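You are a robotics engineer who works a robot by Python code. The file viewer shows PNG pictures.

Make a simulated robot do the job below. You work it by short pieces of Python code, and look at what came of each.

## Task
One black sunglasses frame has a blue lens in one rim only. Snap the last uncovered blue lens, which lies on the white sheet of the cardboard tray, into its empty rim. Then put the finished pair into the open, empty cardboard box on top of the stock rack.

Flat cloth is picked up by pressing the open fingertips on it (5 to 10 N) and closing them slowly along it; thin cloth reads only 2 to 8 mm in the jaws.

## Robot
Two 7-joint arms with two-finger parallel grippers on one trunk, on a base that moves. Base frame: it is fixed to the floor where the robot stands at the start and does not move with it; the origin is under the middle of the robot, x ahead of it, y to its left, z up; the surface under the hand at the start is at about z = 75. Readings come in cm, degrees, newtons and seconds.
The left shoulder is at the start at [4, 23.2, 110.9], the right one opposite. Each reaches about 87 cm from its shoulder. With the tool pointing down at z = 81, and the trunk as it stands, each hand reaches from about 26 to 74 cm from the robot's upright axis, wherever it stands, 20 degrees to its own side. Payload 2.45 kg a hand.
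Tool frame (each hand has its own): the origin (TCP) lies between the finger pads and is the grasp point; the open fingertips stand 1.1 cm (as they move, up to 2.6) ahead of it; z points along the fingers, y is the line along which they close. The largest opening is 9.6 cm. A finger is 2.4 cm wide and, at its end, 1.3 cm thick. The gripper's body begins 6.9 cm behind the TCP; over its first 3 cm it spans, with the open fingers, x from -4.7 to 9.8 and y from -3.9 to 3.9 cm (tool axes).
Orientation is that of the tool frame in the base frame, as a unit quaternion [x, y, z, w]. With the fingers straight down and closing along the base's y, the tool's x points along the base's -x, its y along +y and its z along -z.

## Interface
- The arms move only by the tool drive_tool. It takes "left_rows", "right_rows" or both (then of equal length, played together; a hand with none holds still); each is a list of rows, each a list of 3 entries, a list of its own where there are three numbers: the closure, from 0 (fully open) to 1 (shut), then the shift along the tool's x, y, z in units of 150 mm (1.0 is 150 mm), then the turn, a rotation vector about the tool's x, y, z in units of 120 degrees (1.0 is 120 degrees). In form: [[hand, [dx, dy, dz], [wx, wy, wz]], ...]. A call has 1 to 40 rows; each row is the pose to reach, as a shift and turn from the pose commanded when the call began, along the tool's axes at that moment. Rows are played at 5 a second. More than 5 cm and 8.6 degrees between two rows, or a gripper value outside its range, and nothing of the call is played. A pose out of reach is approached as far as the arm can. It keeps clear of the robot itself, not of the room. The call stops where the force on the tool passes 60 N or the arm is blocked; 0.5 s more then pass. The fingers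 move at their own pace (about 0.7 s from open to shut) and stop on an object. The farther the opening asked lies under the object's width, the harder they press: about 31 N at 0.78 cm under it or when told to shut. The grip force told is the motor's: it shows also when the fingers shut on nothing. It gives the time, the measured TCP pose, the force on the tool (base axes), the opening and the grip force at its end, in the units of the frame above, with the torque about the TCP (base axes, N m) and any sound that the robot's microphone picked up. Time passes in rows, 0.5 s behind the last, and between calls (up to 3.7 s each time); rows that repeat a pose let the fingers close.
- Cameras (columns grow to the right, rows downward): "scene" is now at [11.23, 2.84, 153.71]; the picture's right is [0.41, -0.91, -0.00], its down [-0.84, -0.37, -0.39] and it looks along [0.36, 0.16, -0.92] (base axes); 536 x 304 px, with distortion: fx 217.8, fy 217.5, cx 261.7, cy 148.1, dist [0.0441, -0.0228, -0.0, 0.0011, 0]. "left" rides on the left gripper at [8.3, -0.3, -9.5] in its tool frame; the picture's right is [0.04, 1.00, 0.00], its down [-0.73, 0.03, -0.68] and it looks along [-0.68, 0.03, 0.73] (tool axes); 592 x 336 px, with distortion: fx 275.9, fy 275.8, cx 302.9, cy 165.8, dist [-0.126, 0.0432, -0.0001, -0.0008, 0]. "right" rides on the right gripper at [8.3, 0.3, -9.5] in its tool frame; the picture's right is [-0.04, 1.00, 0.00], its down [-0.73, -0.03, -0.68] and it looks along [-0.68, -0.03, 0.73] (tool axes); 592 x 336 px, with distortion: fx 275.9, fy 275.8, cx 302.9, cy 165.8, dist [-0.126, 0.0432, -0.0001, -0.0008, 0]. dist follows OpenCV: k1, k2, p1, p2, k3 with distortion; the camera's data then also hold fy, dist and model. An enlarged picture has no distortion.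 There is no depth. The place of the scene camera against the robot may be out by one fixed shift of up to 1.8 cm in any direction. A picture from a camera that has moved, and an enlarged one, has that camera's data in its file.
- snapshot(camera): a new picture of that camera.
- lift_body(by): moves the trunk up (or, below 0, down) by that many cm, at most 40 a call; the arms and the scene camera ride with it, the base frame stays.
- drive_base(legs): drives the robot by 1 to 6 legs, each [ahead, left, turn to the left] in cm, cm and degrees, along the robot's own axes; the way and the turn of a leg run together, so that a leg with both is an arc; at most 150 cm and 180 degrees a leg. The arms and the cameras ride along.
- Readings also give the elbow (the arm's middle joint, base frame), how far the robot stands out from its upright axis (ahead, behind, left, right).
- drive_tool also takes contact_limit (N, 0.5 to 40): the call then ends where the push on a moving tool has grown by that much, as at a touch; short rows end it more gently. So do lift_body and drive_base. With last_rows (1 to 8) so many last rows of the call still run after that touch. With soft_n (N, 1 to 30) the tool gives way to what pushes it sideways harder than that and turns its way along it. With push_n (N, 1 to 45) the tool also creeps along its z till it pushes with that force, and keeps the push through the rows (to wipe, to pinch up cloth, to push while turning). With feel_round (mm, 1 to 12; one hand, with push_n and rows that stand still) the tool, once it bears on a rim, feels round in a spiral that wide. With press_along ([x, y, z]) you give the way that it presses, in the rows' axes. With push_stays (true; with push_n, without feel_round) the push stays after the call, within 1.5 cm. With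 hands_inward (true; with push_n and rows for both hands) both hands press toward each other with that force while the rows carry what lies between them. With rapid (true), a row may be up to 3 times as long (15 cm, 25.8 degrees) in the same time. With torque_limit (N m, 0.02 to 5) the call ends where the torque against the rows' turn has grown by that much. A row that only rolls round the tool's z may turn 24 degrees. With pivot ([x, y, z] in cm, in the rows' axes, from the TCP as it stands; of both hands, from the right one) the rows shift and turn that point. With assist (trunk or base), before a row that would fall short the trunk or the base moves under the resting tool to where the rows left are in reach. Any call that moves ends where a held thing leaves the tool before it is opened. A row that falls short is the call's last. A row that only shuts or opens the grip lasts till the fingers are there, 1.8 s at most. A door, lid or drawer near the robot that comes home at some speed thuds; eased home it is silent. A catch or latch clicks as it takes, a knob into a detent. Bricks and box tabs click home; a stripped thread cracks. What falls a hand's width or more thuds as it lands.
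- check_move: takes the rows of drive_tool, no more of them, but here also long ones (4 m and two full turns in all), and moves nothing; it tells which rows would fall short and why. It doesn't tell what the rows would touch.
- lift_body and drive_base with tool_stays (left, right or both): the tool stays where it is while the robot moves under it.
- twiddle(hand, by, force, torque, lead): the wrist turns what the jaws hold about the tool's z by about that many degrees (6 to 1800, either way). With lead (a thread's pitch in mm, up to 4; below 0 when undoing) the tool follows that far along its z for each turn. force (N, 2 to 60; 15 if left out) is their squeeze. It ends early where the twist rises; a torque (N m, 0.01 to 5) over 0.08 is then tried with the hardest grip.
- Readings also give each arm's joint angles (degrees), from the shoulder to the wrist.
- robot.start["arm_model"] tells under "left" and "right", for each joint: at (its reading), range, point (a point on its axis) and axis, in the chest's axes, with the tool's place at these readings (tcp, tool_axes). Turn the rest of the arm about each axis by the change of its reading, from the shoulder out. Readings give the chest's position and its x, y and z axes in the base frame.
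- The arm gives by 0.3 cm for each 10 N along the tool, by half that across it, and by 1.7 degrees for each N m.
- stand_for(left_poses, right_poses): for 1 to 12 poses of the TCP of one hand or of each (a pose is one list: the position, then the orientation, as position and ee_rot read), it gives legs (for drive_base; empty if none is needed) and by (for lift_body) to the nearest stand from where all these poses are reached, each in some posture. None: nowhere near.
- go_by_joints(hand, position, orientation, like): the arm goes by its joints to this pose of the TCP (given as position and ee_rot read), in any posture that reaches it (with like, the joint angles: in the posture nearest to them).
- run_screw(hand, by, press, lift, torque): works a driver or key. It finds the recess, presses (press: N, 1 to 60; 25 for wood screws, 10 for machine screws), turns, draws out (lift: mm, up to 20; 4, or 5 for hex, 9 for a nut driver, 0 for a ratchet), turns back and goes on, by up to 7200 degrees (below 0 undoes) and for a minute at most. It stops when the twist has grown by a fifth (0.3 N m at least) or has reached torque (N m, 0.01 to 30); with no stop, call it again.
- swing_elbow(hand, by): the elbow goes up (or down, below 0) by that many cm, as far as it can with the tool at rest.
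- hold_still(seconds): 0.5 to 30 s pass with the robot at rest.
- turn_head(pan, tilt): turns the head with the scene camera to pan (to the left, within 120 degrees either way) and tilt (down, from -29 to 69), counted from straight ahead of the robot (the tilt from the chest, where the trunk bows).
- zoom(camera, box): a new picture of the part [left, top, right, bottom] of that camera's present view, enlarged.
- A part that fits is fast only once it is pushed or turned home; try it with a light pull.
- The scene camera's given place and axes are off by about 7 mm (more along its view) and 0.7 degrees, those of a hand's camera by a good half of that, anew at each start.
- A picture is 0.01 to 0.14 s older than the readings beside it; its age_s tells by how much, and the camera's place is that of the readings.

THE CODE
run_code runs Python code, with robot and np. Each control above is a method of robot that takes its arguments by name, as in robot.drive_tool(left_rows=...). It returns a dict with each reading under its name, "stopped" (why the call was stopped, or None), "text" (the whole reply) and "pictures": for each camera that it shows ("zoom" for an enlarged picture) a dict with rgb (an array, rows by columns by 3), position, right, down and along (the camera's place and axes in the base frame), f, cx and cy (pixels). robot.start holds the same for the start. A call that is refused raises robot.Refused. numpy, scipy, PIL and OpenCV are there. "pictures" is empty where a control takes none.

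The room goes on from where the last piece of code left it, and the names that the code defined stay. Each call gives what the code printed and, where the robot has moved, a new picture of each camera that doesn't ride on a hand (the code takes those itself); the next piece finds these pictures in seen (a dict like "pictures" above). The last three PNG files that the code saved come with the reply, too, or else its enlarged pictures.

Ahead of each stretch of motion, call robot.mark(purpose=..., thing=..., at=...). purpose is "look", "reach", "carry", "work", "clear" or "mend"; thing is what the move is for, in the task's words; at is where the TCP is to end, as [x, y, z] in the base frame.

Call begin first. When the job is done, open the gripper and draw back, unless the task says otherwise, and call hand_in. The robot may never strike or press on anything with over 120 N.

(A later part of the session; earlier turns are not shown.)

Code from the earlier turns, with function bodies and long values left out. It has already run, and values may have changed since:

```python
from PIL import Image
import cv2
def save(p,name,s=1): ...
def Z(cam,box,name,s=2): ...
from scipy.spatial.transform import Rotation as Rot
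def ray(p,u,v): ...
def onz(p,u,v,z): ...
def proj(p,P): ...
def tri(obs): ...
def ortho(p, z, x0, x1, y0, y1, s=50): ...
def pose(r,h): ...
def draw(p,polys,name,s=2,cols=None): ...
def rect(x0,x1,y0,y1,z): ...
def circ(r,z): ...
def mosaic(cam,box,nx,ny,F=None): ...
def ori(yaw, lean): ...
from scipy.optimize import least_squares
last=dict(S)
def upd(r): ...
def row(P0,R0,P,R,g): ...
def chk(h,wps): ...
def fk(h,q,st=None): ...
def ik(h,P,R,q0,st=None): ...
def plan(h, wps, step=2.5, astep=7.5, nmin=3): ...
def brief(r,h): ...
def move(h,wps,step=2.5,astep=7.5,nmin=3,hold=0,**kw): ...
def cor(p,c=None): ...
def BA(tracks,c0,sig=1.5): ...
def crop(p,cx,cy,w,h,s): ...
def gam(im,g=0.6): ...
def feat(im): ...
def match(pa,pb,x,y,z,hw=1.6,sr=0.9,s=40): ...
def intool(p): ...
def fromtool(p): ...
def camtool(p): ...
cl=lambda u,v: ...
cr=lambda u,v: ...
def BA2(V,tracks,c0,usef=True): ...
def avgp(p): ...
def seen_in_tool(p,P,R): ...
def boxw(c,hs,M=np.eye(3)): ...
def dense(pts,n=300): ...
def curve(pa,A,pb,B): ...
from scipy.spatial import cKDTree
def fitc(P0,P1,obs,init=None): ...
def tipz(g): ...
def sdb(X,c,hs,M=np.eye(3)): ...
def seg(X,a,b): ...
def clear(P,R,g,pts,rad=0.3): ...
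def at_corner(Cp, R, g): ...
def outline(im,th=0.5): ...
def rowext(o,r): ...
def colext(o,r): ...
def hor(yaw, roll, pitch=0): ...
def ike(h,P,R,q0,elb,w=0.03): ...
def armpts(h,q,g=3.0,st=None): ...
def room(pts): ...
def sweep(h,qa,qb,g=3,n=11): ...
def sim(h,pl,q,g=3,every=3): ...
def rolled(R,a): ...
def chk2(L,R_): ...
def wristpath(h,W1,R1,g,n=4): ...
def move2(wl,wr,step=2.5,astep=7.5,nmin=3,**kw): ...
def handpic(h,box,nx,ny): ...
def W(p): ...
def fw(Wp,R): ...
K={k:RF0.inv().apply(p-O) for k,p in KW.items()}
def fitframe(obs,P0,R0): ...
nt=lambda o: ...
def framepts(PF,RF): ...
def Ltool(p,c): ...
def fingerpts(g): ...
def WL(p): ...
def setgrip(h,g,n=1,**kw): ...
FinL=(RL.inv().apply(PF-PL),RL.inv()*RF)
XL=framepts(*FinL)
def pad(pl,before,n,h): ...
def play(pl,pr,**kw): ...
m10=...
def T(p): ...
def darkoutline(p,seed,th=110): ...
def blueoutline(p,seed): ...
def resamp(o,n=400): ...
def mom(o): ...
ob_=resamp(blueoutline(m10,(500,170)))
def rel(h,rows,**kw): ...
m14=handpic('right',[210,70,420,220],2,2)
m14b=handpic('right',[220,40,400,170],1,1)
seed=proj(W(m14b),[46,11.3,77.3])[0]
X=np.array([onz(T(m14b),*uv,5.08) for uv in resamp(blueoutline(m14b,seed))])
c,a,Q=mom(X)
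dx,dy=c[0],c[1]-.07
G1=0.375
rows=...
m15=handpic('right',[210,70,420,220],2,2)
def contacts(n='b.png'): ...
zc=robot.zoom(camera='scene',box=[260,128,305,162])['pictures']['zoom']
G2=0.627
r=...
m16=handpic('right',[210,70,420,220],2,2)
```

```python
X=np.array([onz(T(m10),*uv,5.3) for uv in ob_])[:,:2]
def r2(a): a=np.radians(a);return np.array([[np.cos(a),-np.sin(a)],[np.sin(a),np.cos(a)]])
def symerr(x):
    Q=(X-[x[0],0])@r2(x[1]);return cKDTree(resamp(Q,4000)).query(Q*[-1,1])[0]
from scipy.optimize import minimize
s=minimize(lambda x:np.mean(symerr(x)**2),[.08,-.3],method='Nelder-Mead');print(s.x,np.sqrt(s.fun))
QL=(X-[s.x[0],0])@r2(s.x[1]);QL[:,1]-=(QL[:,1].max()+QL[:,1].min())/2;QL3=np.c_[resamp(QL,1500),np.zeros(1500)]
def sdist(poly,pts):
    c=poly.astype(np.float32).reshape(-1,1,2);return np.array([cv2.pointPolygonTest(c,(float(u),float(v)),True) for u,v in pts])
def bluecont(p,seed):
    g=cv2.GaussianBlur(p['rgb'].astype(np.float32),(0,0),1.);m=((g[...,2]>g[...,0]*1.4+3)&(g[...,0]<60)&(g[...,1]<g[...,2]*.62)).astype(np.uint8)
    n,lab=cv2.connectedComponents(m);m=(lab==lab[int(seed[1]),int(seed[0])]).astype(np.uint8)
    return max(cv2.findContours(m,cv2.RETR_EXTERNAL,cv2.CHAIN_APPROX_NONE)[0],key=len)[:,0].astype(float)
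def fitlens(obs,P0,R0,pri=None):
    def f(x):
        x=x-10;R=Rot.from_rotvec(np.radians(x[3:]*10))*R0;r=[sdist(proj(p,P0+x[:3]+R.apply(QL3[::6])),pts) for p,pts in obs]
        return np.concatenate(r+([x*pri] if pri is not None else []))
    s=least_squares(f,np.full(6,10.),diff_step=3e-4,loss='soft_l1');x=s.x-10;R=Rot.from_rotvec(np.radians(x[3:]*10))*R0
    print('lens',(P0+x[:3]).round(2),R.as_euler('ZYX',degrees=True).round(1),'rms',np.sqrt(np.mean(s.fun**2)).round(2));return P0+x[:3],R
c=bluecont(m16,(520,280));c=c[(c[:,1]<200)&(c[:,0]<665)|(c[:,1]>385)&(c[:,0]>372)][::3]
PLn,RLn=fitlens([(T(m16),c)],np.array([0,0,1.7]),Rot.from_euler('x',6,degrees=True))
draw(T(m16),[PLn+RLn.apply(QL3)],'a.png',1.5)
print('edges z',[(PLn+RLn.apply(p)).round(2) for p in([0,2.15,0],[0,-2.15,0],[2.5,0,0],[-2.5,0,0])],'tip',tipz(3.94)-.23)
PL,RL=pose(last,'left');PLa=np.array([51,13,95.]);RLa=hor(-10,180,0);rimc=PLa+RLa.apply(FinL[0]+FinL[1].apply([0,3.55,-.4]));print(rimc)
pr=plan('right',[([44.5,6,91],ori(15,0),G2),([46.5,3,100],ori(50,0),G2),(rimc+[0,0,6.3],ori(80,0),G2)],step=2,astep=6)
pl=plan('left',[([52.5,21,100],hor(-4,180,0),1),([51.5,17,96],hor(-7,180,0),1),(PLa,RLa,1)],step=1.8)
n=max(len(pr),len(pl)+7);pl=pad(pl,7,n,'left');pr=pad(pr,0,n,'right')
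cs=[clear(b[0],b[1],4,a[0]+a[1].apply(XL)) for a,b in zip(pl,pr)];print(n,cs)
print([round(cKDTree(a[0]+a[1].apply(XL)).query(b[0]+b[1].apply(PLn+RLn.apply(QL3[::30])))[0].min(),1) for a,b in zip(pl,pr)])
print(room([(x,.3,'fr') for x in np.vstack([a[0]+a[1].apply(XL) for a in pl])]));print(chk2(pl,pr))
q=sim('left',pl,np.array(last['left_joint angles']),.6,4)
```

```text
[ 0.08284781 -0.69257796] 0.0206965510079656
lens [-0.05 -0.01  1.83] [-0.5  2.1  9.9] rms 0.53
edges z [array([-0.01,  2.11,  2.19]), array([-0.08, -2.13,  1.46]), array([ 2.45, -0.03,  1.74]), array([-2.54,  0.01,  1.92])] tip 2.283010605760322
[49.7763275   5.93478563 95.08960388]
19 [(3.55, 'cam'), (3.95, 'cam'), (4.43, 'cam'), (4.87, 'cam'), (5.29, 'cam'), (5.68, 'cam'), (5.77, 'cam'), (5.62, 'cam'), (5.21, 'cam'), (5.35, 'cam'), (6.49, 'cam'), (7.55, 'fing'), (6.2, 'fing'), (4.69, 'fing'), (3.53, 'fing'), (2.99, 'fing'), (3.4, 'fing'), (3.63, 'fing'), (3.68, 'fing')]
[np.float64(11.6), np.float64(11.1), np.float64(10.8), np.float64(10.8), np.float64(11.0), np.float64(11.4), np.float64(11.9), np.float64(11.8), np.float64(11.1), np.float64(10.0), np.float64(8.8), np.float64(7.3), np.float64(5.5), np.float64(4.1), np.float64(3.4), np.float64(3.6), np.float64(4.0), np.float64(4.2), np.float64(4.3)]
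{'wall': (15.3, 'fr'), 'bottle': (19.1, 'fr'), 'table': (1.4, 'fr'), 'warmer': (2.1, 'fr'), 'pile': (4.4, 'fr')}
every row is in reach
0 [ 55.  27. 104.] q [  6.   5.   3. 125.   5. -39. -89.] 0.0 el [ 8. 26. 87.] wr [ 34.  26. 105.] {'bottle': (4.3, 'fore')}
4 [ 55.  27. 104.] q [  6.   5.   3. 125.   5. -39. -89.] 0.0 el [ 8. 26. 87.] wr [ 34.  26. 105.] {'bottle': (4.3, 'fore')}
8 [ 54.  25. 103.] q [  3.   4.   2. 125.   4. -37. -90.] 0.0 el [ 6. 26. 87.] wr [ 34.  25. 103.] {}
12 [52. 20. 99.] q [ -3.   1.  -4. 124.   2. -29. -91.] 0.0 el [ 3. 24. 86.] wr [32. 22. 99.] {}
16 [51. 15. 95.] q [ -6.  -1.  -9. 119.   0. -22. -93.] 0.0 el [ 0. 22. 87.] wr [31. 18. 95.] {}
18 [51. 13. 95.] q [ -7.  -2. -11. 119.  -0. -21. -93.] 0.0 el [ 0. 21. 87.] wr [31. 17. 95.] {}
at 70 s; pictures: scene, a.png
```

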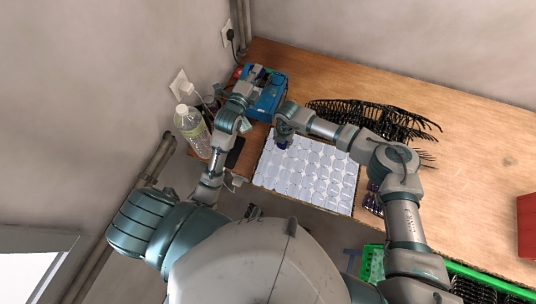

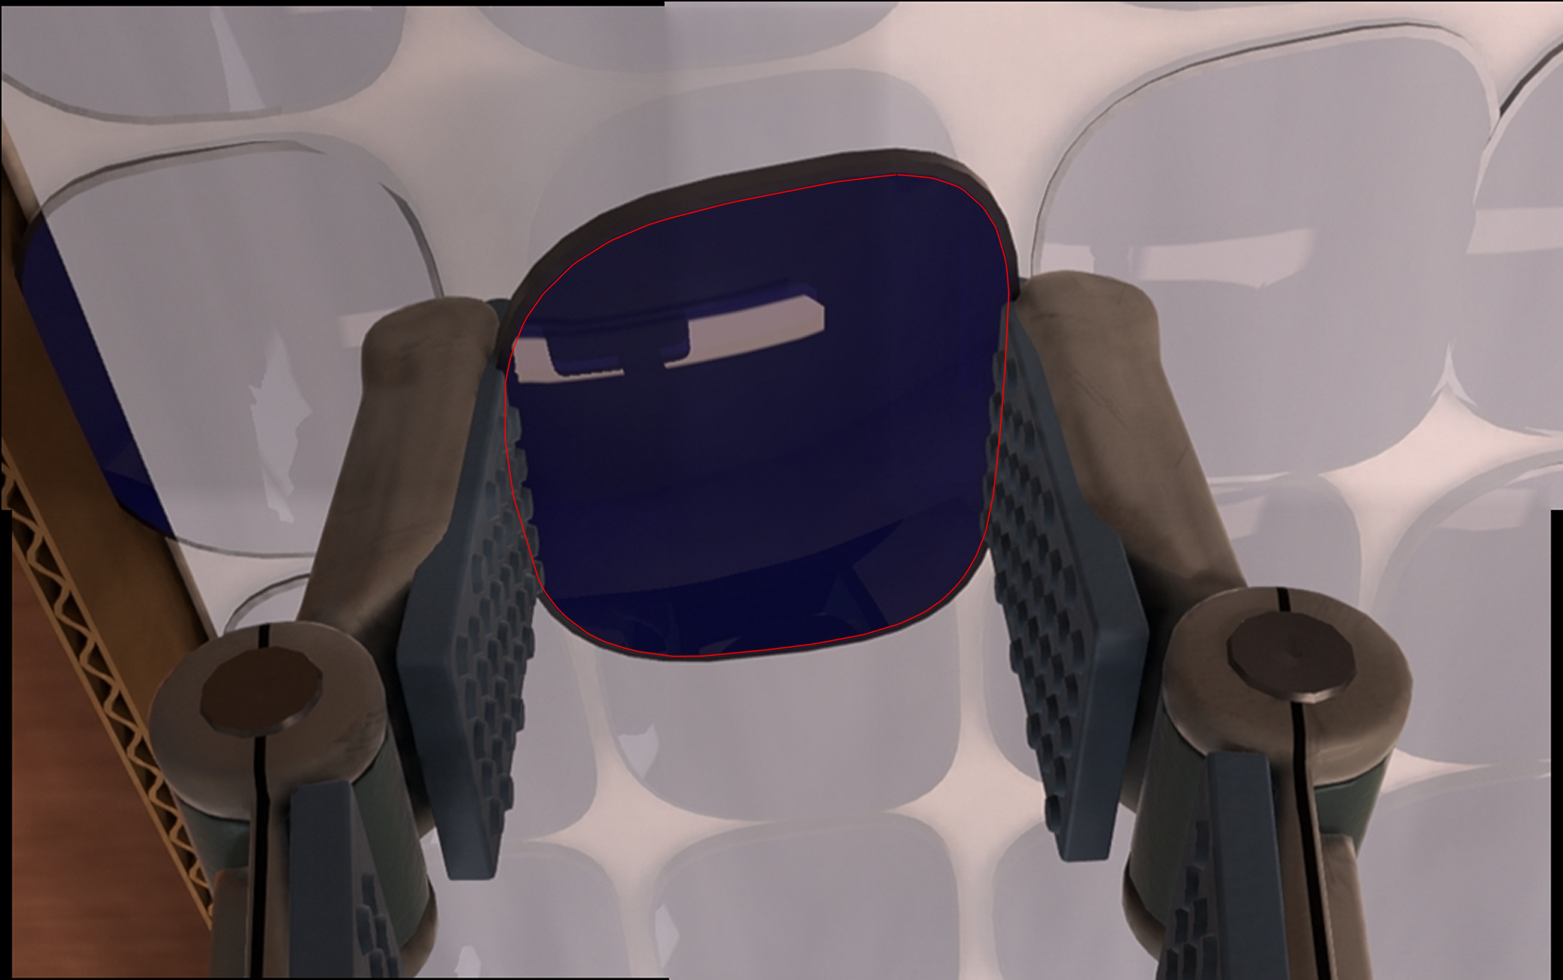

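```python
Rhov=ori(80,0);Phov=rimc+[0,0,6.3]+Rhov.apply([-2.2,0,0])
pr=plan('right',[([45,6,91],ori(15,0),G2),([47,2.8,99.5],ori(50,0),G2),(Phov,Rhov,G2)],step=1.7,astep=5)
pl=plan('left',[([52.3,21,100.5],hor(-4,180,0),1),([51.5,17,96.5],hor(-7,180,0),1),(PLa,RLa,1)],step=1.6)
n=max(len(pr),len(pl)+8);pl=pad(pl,8,n,'left');pr=pad(pr,0,n,'right')
cs=[clear(b[0],b[1],4,a[0]+a[1].apply(XL)) for a,b in zip(pl,pr)];t=chk2(pl,pr);print(n,min(cs),t)
def show(p,n,s=1.5,g=.7): Image.fromarray(gam(cv2.resize(p['rgb'],None,fx=s,fy=s,interpolation=cv2.INTER_CUBIC),g)).save(n)
if min(cs)[0]>2 and 'every' in t:
    robot.mark(purpose='carry',thing='blue lens',at=list(rimc+[0,0,2.6]))
    r=play(pl,pr)
    m17=handpic('right',[220,0,410,190],2,3);show(m17,'a.png',1.2)
    u,v=proj(cor(robot.snapshot(camera='scene')['pictures']['scene']),rimc+[0,0,2])[0];sbox=[int(u-28),int(v-18),int(u+28),int(v+18)]
    s17=mosaic('scene',sbox,1,1);show(s17,'b.png',3)
    l17=handpic('left',[200,150,400,310],2,2);show(l17,'c.png',1.5)
```

```text
22 (3.05, 'fing') every row is in reach
stopped: None | t 75.3 | P [51.12, 13.12, 94.96] q [0.541, 0.454, 0.455, 0.543] | F [0.5, 0.2, -0.4] T [0.0, -0.01, -0.01] | gap 0.57 30.6 | J [-7.4, -2.1, -10.7, 119.6, -0.6, -20.7, -93.2] elb [0.24, 21.68, 86.9]
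   left joints allow a turn about the tool's z of : [220.0, -70.0]
   right joints allow a turn about the tool's z of : [180.0, -160.0]
stopped: None | t 75.3 | P [49.36, 3.73, 101.47] q [0.766, 0.643, -0.003, 0.002] | F [0.2, 0.0, 0.6] T [-0.03, 0.03, -0.01] | gap 3.94 12.9 | J [94.2, 9.0, -91.0, 82.1, -87.5, 90.1, -7.0] elb [36.81, -25.64, 122.29]
   left joints allow a turn about the tool's z of : [220.0, -70.0]
   right joints allow a turn about the tool's z of : [180.0, -160.0]
at 75 s; pictures: scene, a.png, b.png, c.png
```

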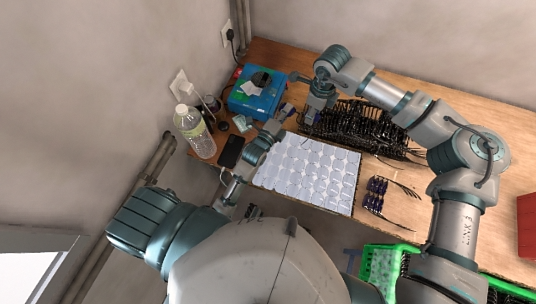

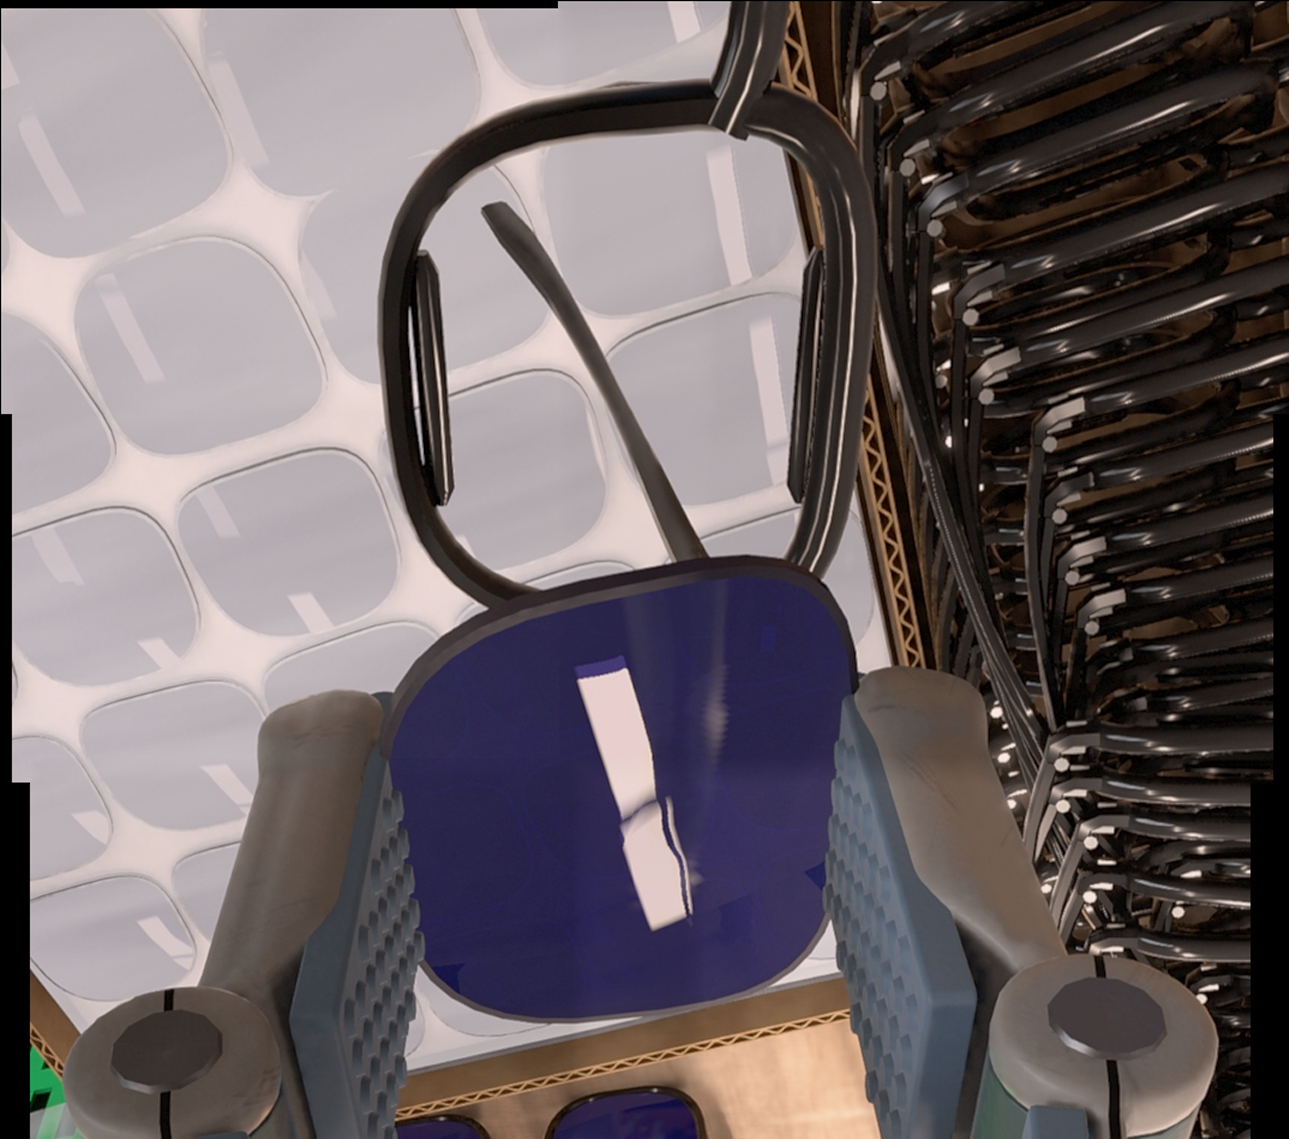

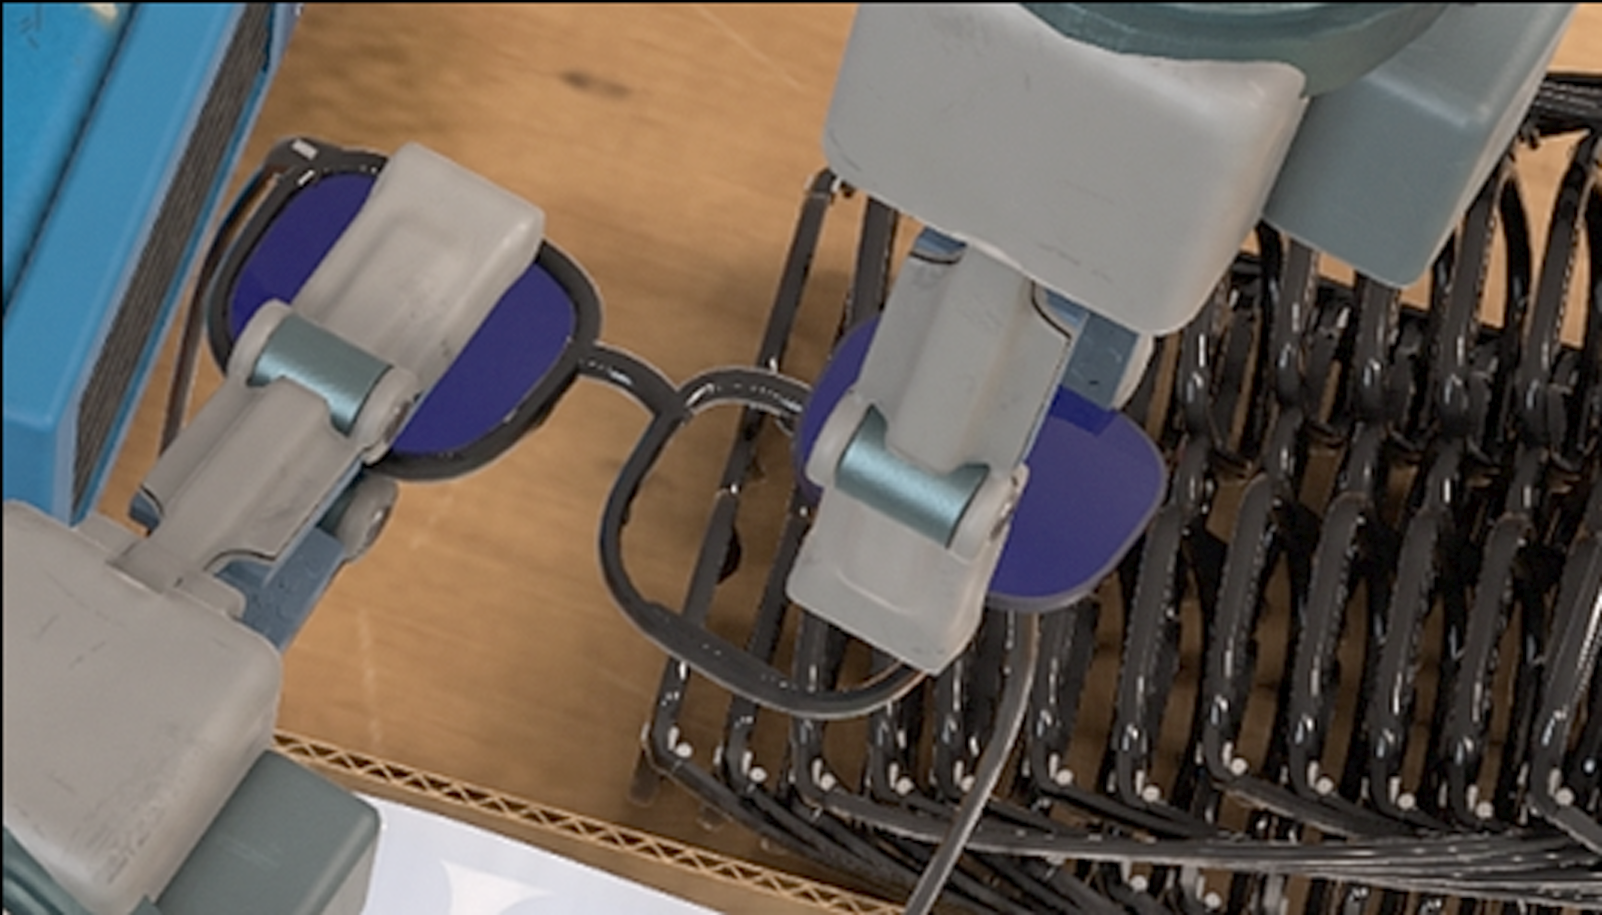

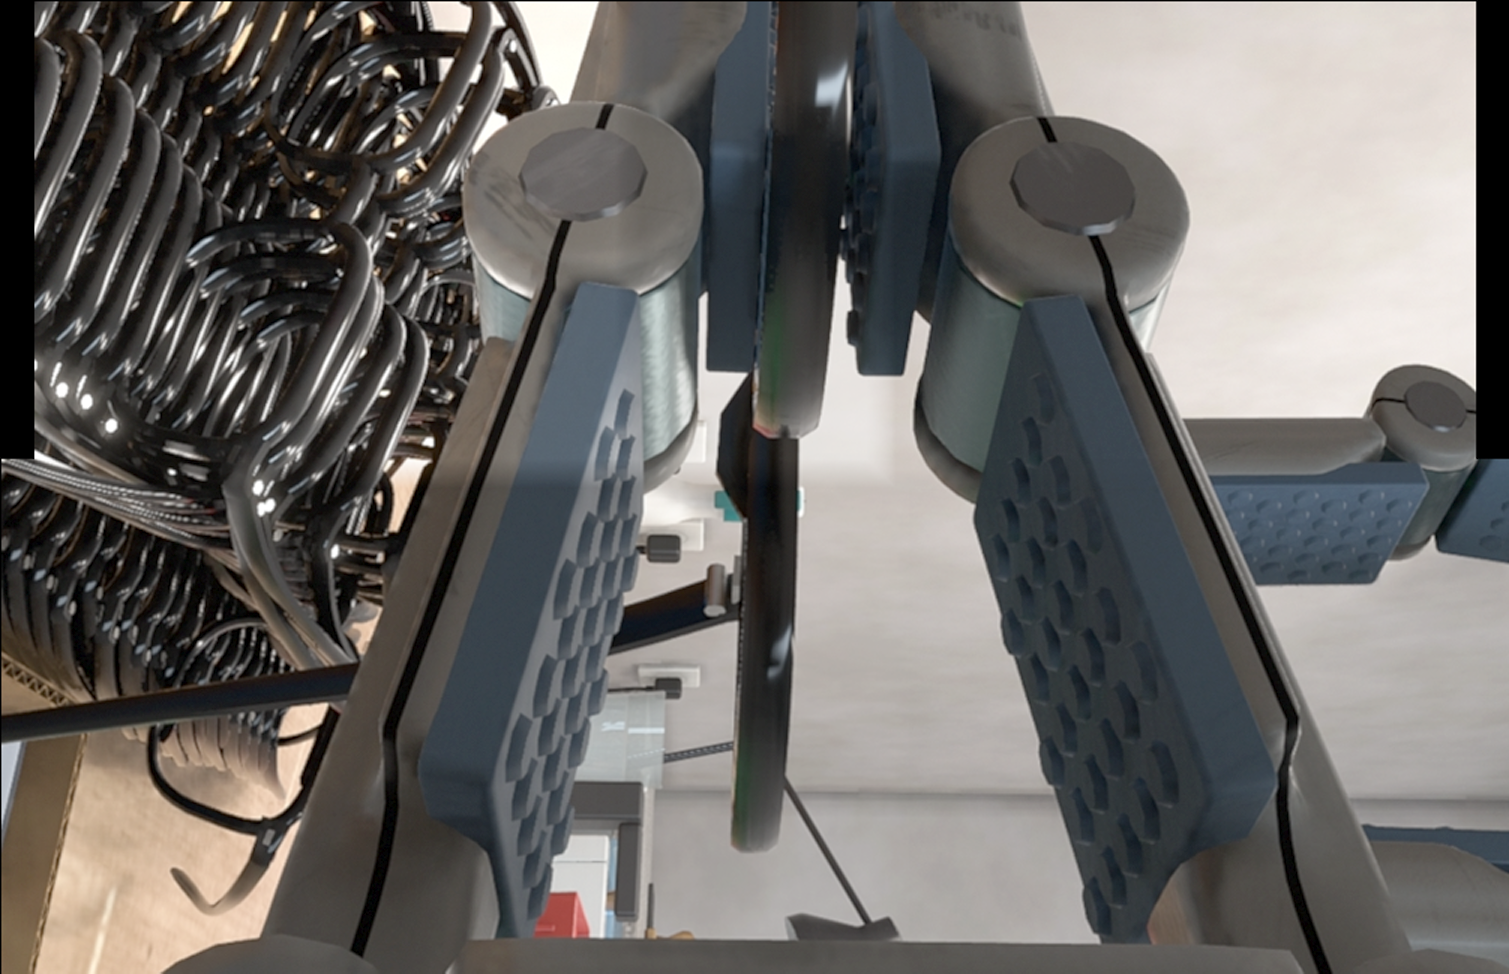

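```python
PL,RL=pose(last,'left');PR,RR=pose(last,'right')
PFt=RR.inv().apply(PL+RL.apply(FinL[0])-PR);RFt=RR.inv()*RL*FinL[1]
print('prior centre',PFt+RFt.apply([0,3.575,0]),RFt.as_euler('ZYX',degrees=True))
def fitrim(p,d,P0,R0,wt=2.):
    c0=P0+R0.apply([0,3.575,0])
    def f(x):
        R=Rot.from_rotvec(np.radians(x[3:]))*R0;return np.r_[(proj(p,c0+x[:3]+R.apply([K[k]-[0,3.575,0] for k in d]))-np.array(list(d.values()))).ravel(),x[3:5]*wt]
    s=least_squares(f,np.zeros(6));R=Rot.from_rotvec(np.radians(s.x[3:]))*R0;c=c0+s.x[:3]
    print('rim',c.round(2),R.as_euler('ZYX',degrees=True).round(1),s.fun.round(1));return c,R
d={k:np.array(v)/1.2 for k,v in {'Lbi':(423,250),'Lbo':(443,505),'Lti':(814,247),'Lto':(797,503)}.items()}
cr_,Rr_=fitrim(T(m17),d,PFt,RFt)
# lens frame (x long, y top, z back) from frame (v,u,w)
F2L=Rot.from_matrix(np.array([[0,-1,0],[1,0,0],[0,0,1.]]).T)
c=bluecont(m17,(450,700));c=c[(c[:,1]<560)&(c[:,0]<695)|(c[:,1]>805)&(c[:,0]>362)][::3]
PLn,RLn=fitlens([(T(m17),c)],PLn,RLn)
draw(T(m17),[PLn+RLn.apply(QL3),cr_+(Rr_*F2L).apply(QL3*1.03+[0,0,-.3])],'a.png',1.2)
```

```text
prior centre [2.40974239 0.12709278 6.79807057] [91.26032158  0.26368848  0.89598178]
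rim [2.13 0.13 6.94] [91.7  0.8  0.4] [-0.4  1.3 -0.1 -0.3  2.1 -0.4 -1.8 -0.7 -1.  -1.1]
lens [-0.01 -0.01  1.78] [-1.   2.7  9.8] rms 0.49
at 75 s; pictures: a.png
```

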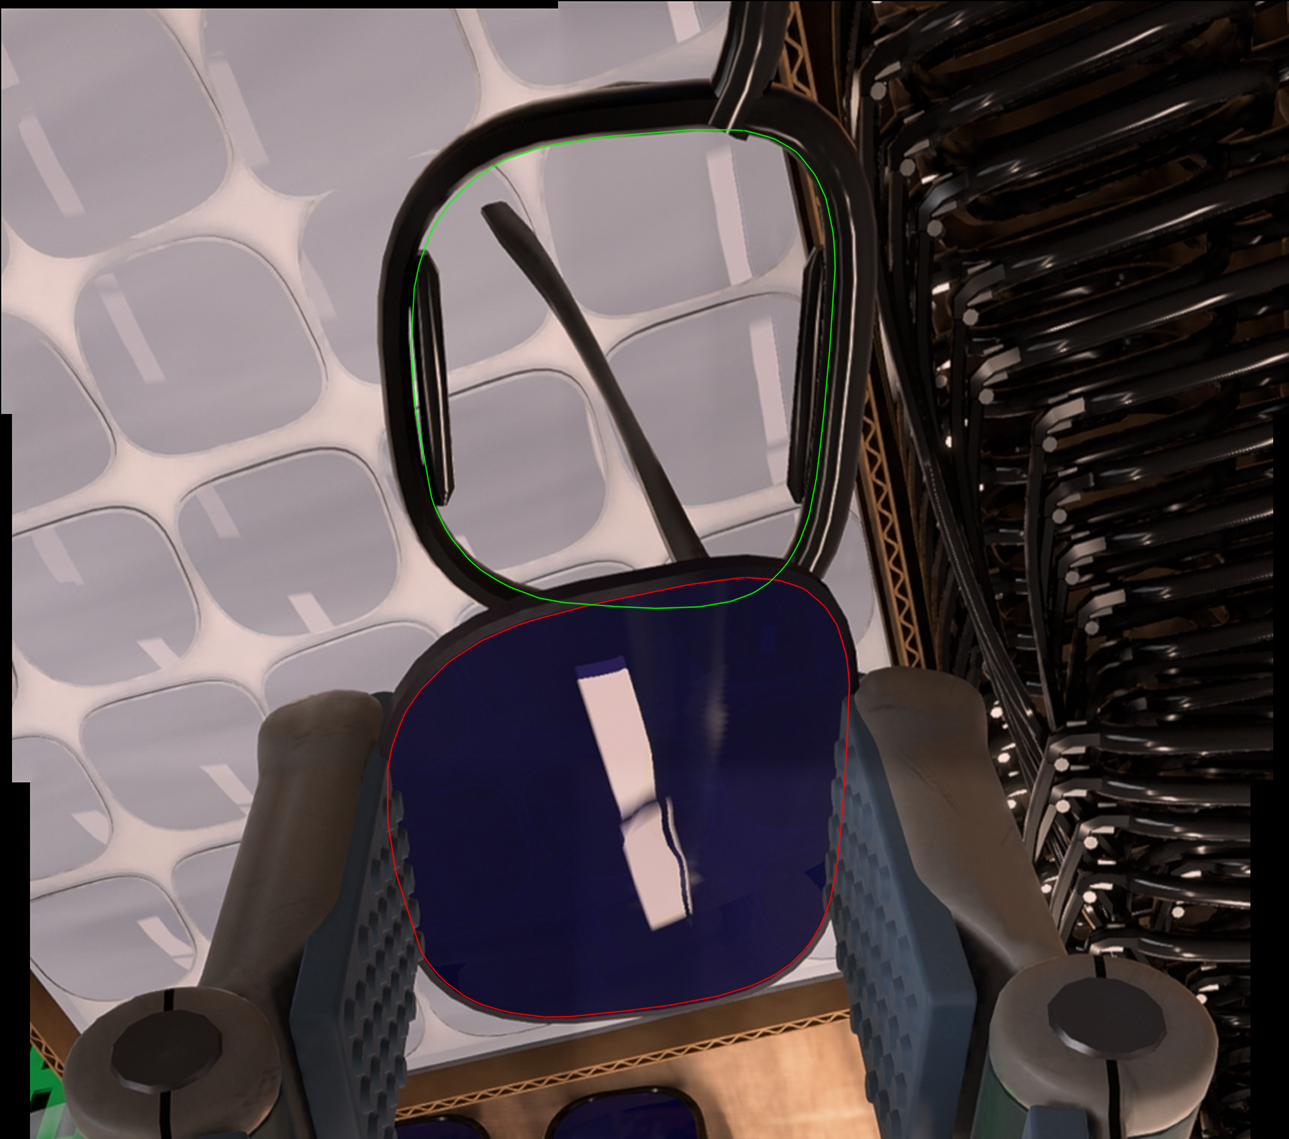

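```python
dv=np.array([cr_[0]-PLn[0]-.02,cr_[1]-PLn[1]+.0,3.35])
rows=[(G2,(dv[0]*s,dv[1]*s,dv[2]*z),(0,0,2.4*s)) for s,z in((.1,.04),(.3,.14),(.55,.3),(.8,.5),(.95,.7),(1,.88),(1,1))]
r=rel('right',rows)
m18=handpic('right',[235,50,395,190],2,3);show(m18,'a.png',1.2)
s18=mosaic('scene',sbox,1,1);show(s18,'b.png',3)
l18=handpic('left',[250,195,370,300],1,2);show(l18,'c.png',1.7)
```

```text
stopped: None | t 77.0 | P [49.92, 5.88, 98.01] q [0.78, 0.626, -0.004, 0.002] | F [0.2, 0.2, -0.3] T [-0.02, -0.01, -0.02] | gap 3.94 12.9 | J [91.4, 5.0, -92.9, 77.2, -89.7, 87.5, -5.3] elb [36.88, -23.2, 120.56]
   right joints allow a turn about the tool's z of : [180.0, -160.0]
at 77 s; pictures: scene, a.png, b.png, c.png
```

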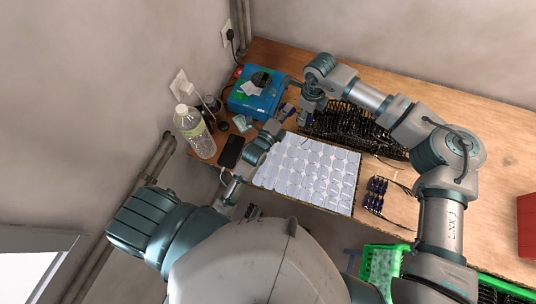

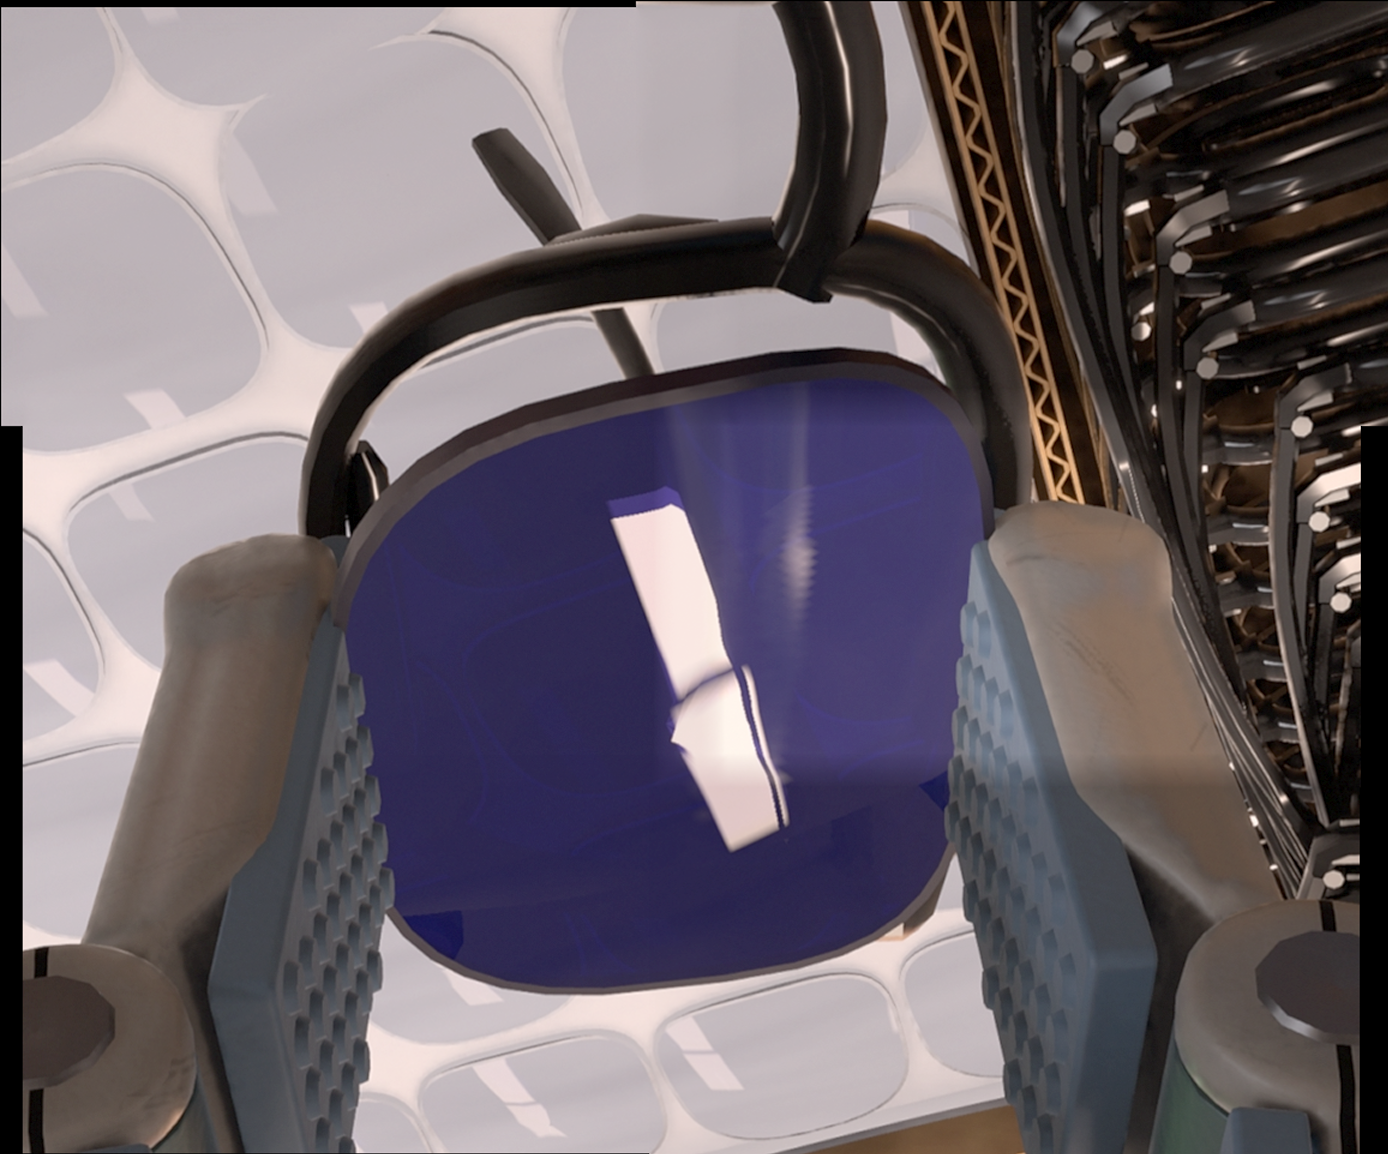

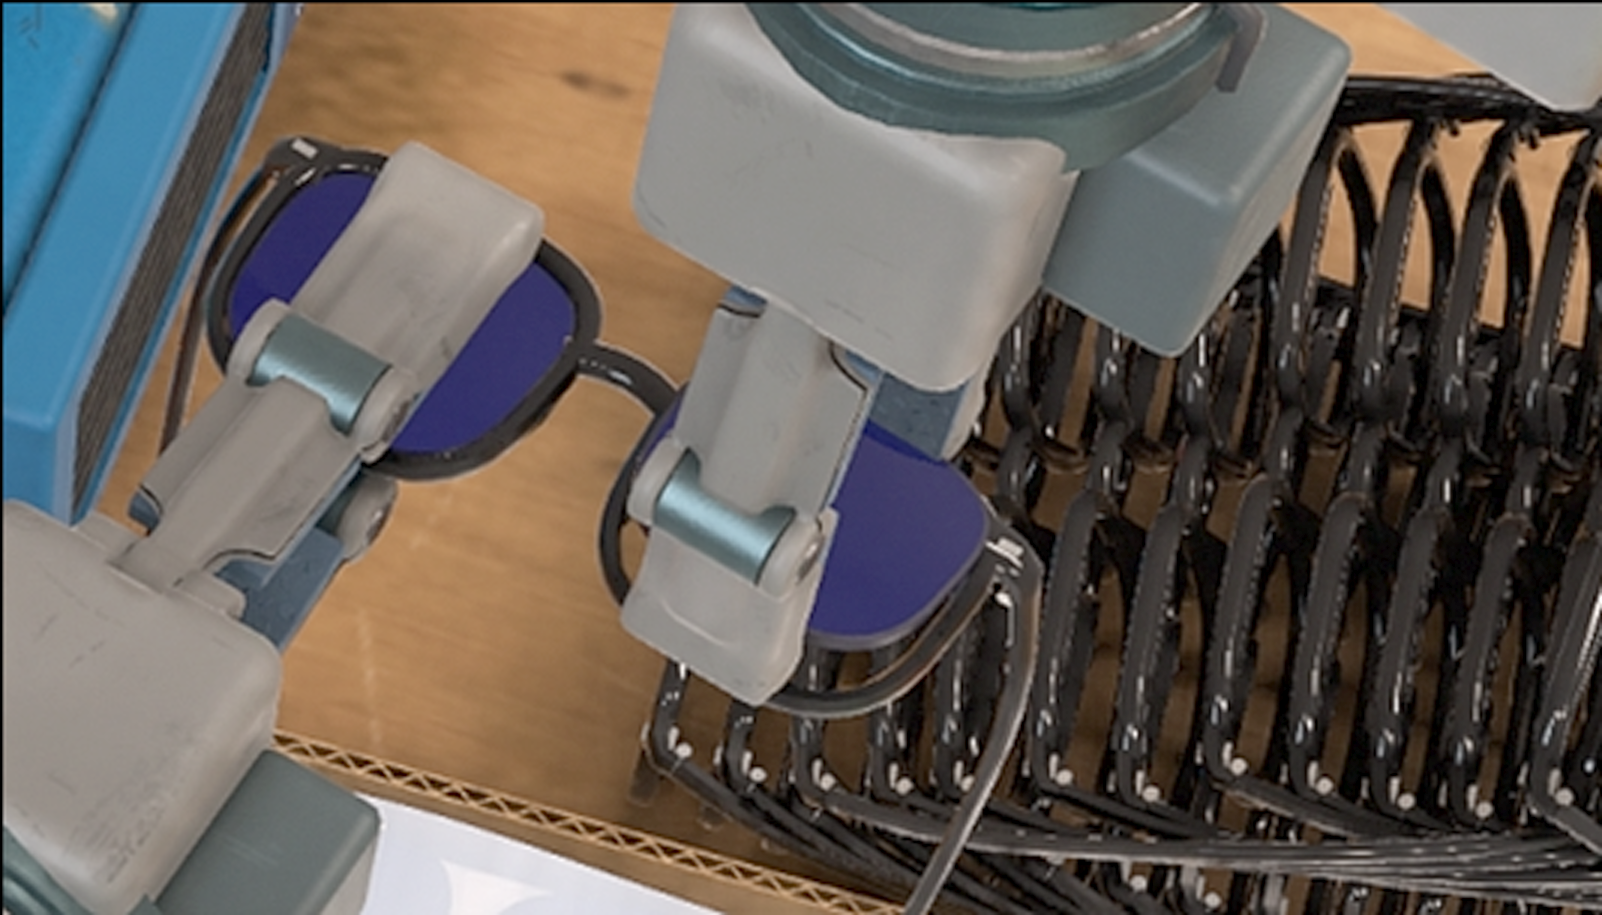

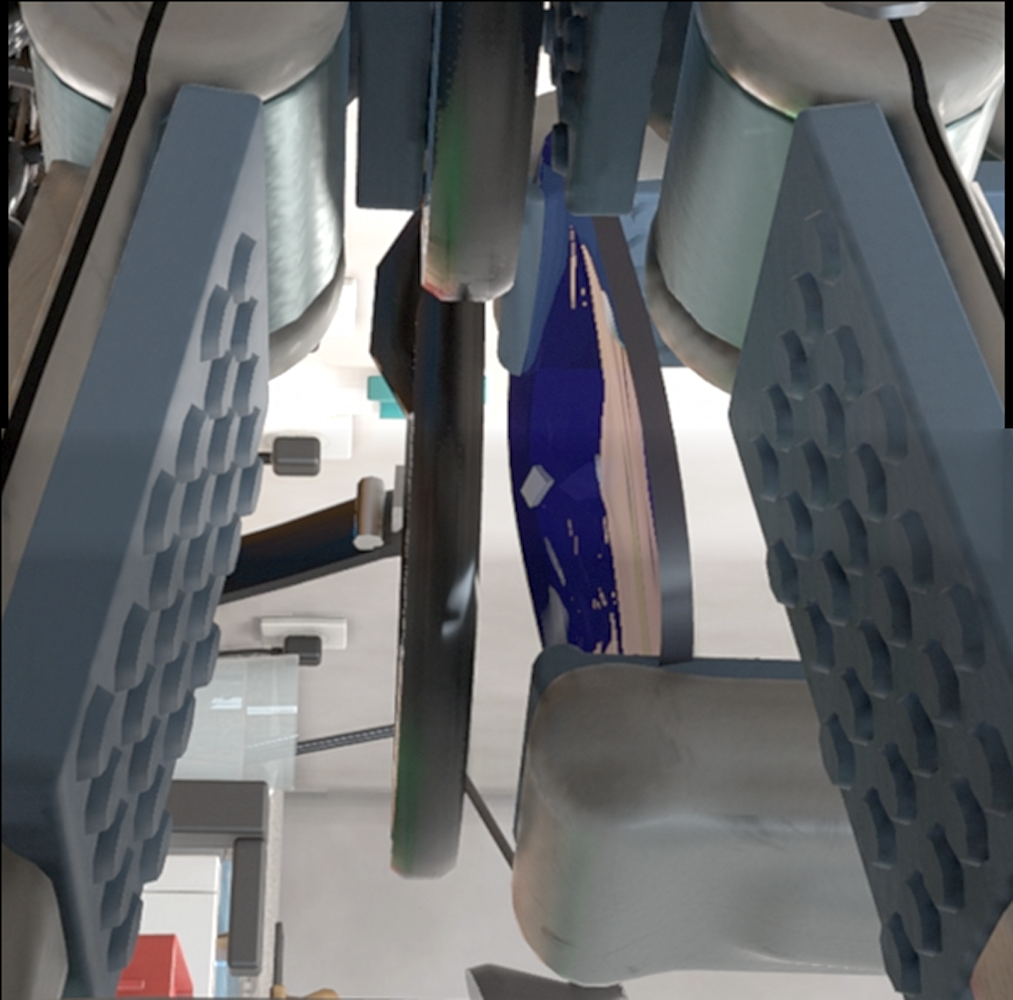

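```python
PR,RR=pose(last,'right');print(camtool(m17)[0],camtool(m18)[0],m17['tool'][0],PR, l18['f'])
c=bluecont(m18,(500,600));c=c[(c[:,1]<430)&(c[:,0]<805)|(c[:,1]>765)&(c[:,0]>340)][::3]
PLn,RLn=fitlens([(T(m18),c)],PLn,RLn)
# scene camera in the right tool frame, shifted so that the held lens fits
St=seen_in_tool(s18,PR,RR)
pts=np.array([(950,462),(975,490),(984,520),(975,552),(950,585),(920,612),(885,630),(845,636),(810,632),(662,428),(645,452),(632,482),(630,505)])/3
def sh(p,d): q=dict(p);q['cx']=p['cx']+d[0];q['cy']=p['cy']+d[1];return q
s=least_squares(lambda d:sdist(proj(sh(St,d-10),PLn+RLn.apply(QL3[::5])),pts),[10,10.],diff_step=1e-2);St2=sh(St,s.x-10);print(s.x-10,s.fun.round(1))
Rr2=Rot.from_euler('z',-2.4,degrees=True)*Rr_
polys=[];polyR=[]
for zf in (2.7,3.1):
    b=onz(T(m18),364/1.2,440/1.2,zf+.42);c2=b-Rr2.apply(K['Lbi']-[0,3.575,0]);print(zf,c2.round(2))
    polys.append(c2+(Rr2*F2L).apply(QL3*1.03+[0,0,-.3]))
draw(St2,[PLn+RLn.apply(QL3)]+polys,'t.png',6);Image.fromarray(gam(np.array(Image.open('t.png'))[650:1550,1100:2200],.55)).save('a.png')
draw(T(m18),[PLn+RLn.apply(QL3)]+polys,'b.png',1.2)
q=dict(St2);q['rgb']=s17['rgb'];draw(q,[PLn+RLn.apply(QL3)]+polys,'t.png',6);Image.fromarray(gam(np.array(Image.open('t.png'))[650:1550,1100:2200],.55)).save('c.png')
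```

```text
[ 49.4061478    3.60115904 101.56357151] [49.82956222  5.7698995  98.11039212] [ 49.36   3.73 101.47] [49.92  5.88 98.01] 1281.6
lens [-0.   -0.01  1.77] [-0.8  2.6  9.7] rms 0.58
[-0.95343262 -0.47857594] [-2.8 -2.3 -1.7 -1.7 -1.5 -0.4  0.3 -0.1 -1.   0.2 -0.8 -2.9 -4.7]
2.7 [0.15 0.05 3.09]
3.1 [-0.08 -0.01  3.49]
at 77 s; pictures: a.png, b.png, c.png
```

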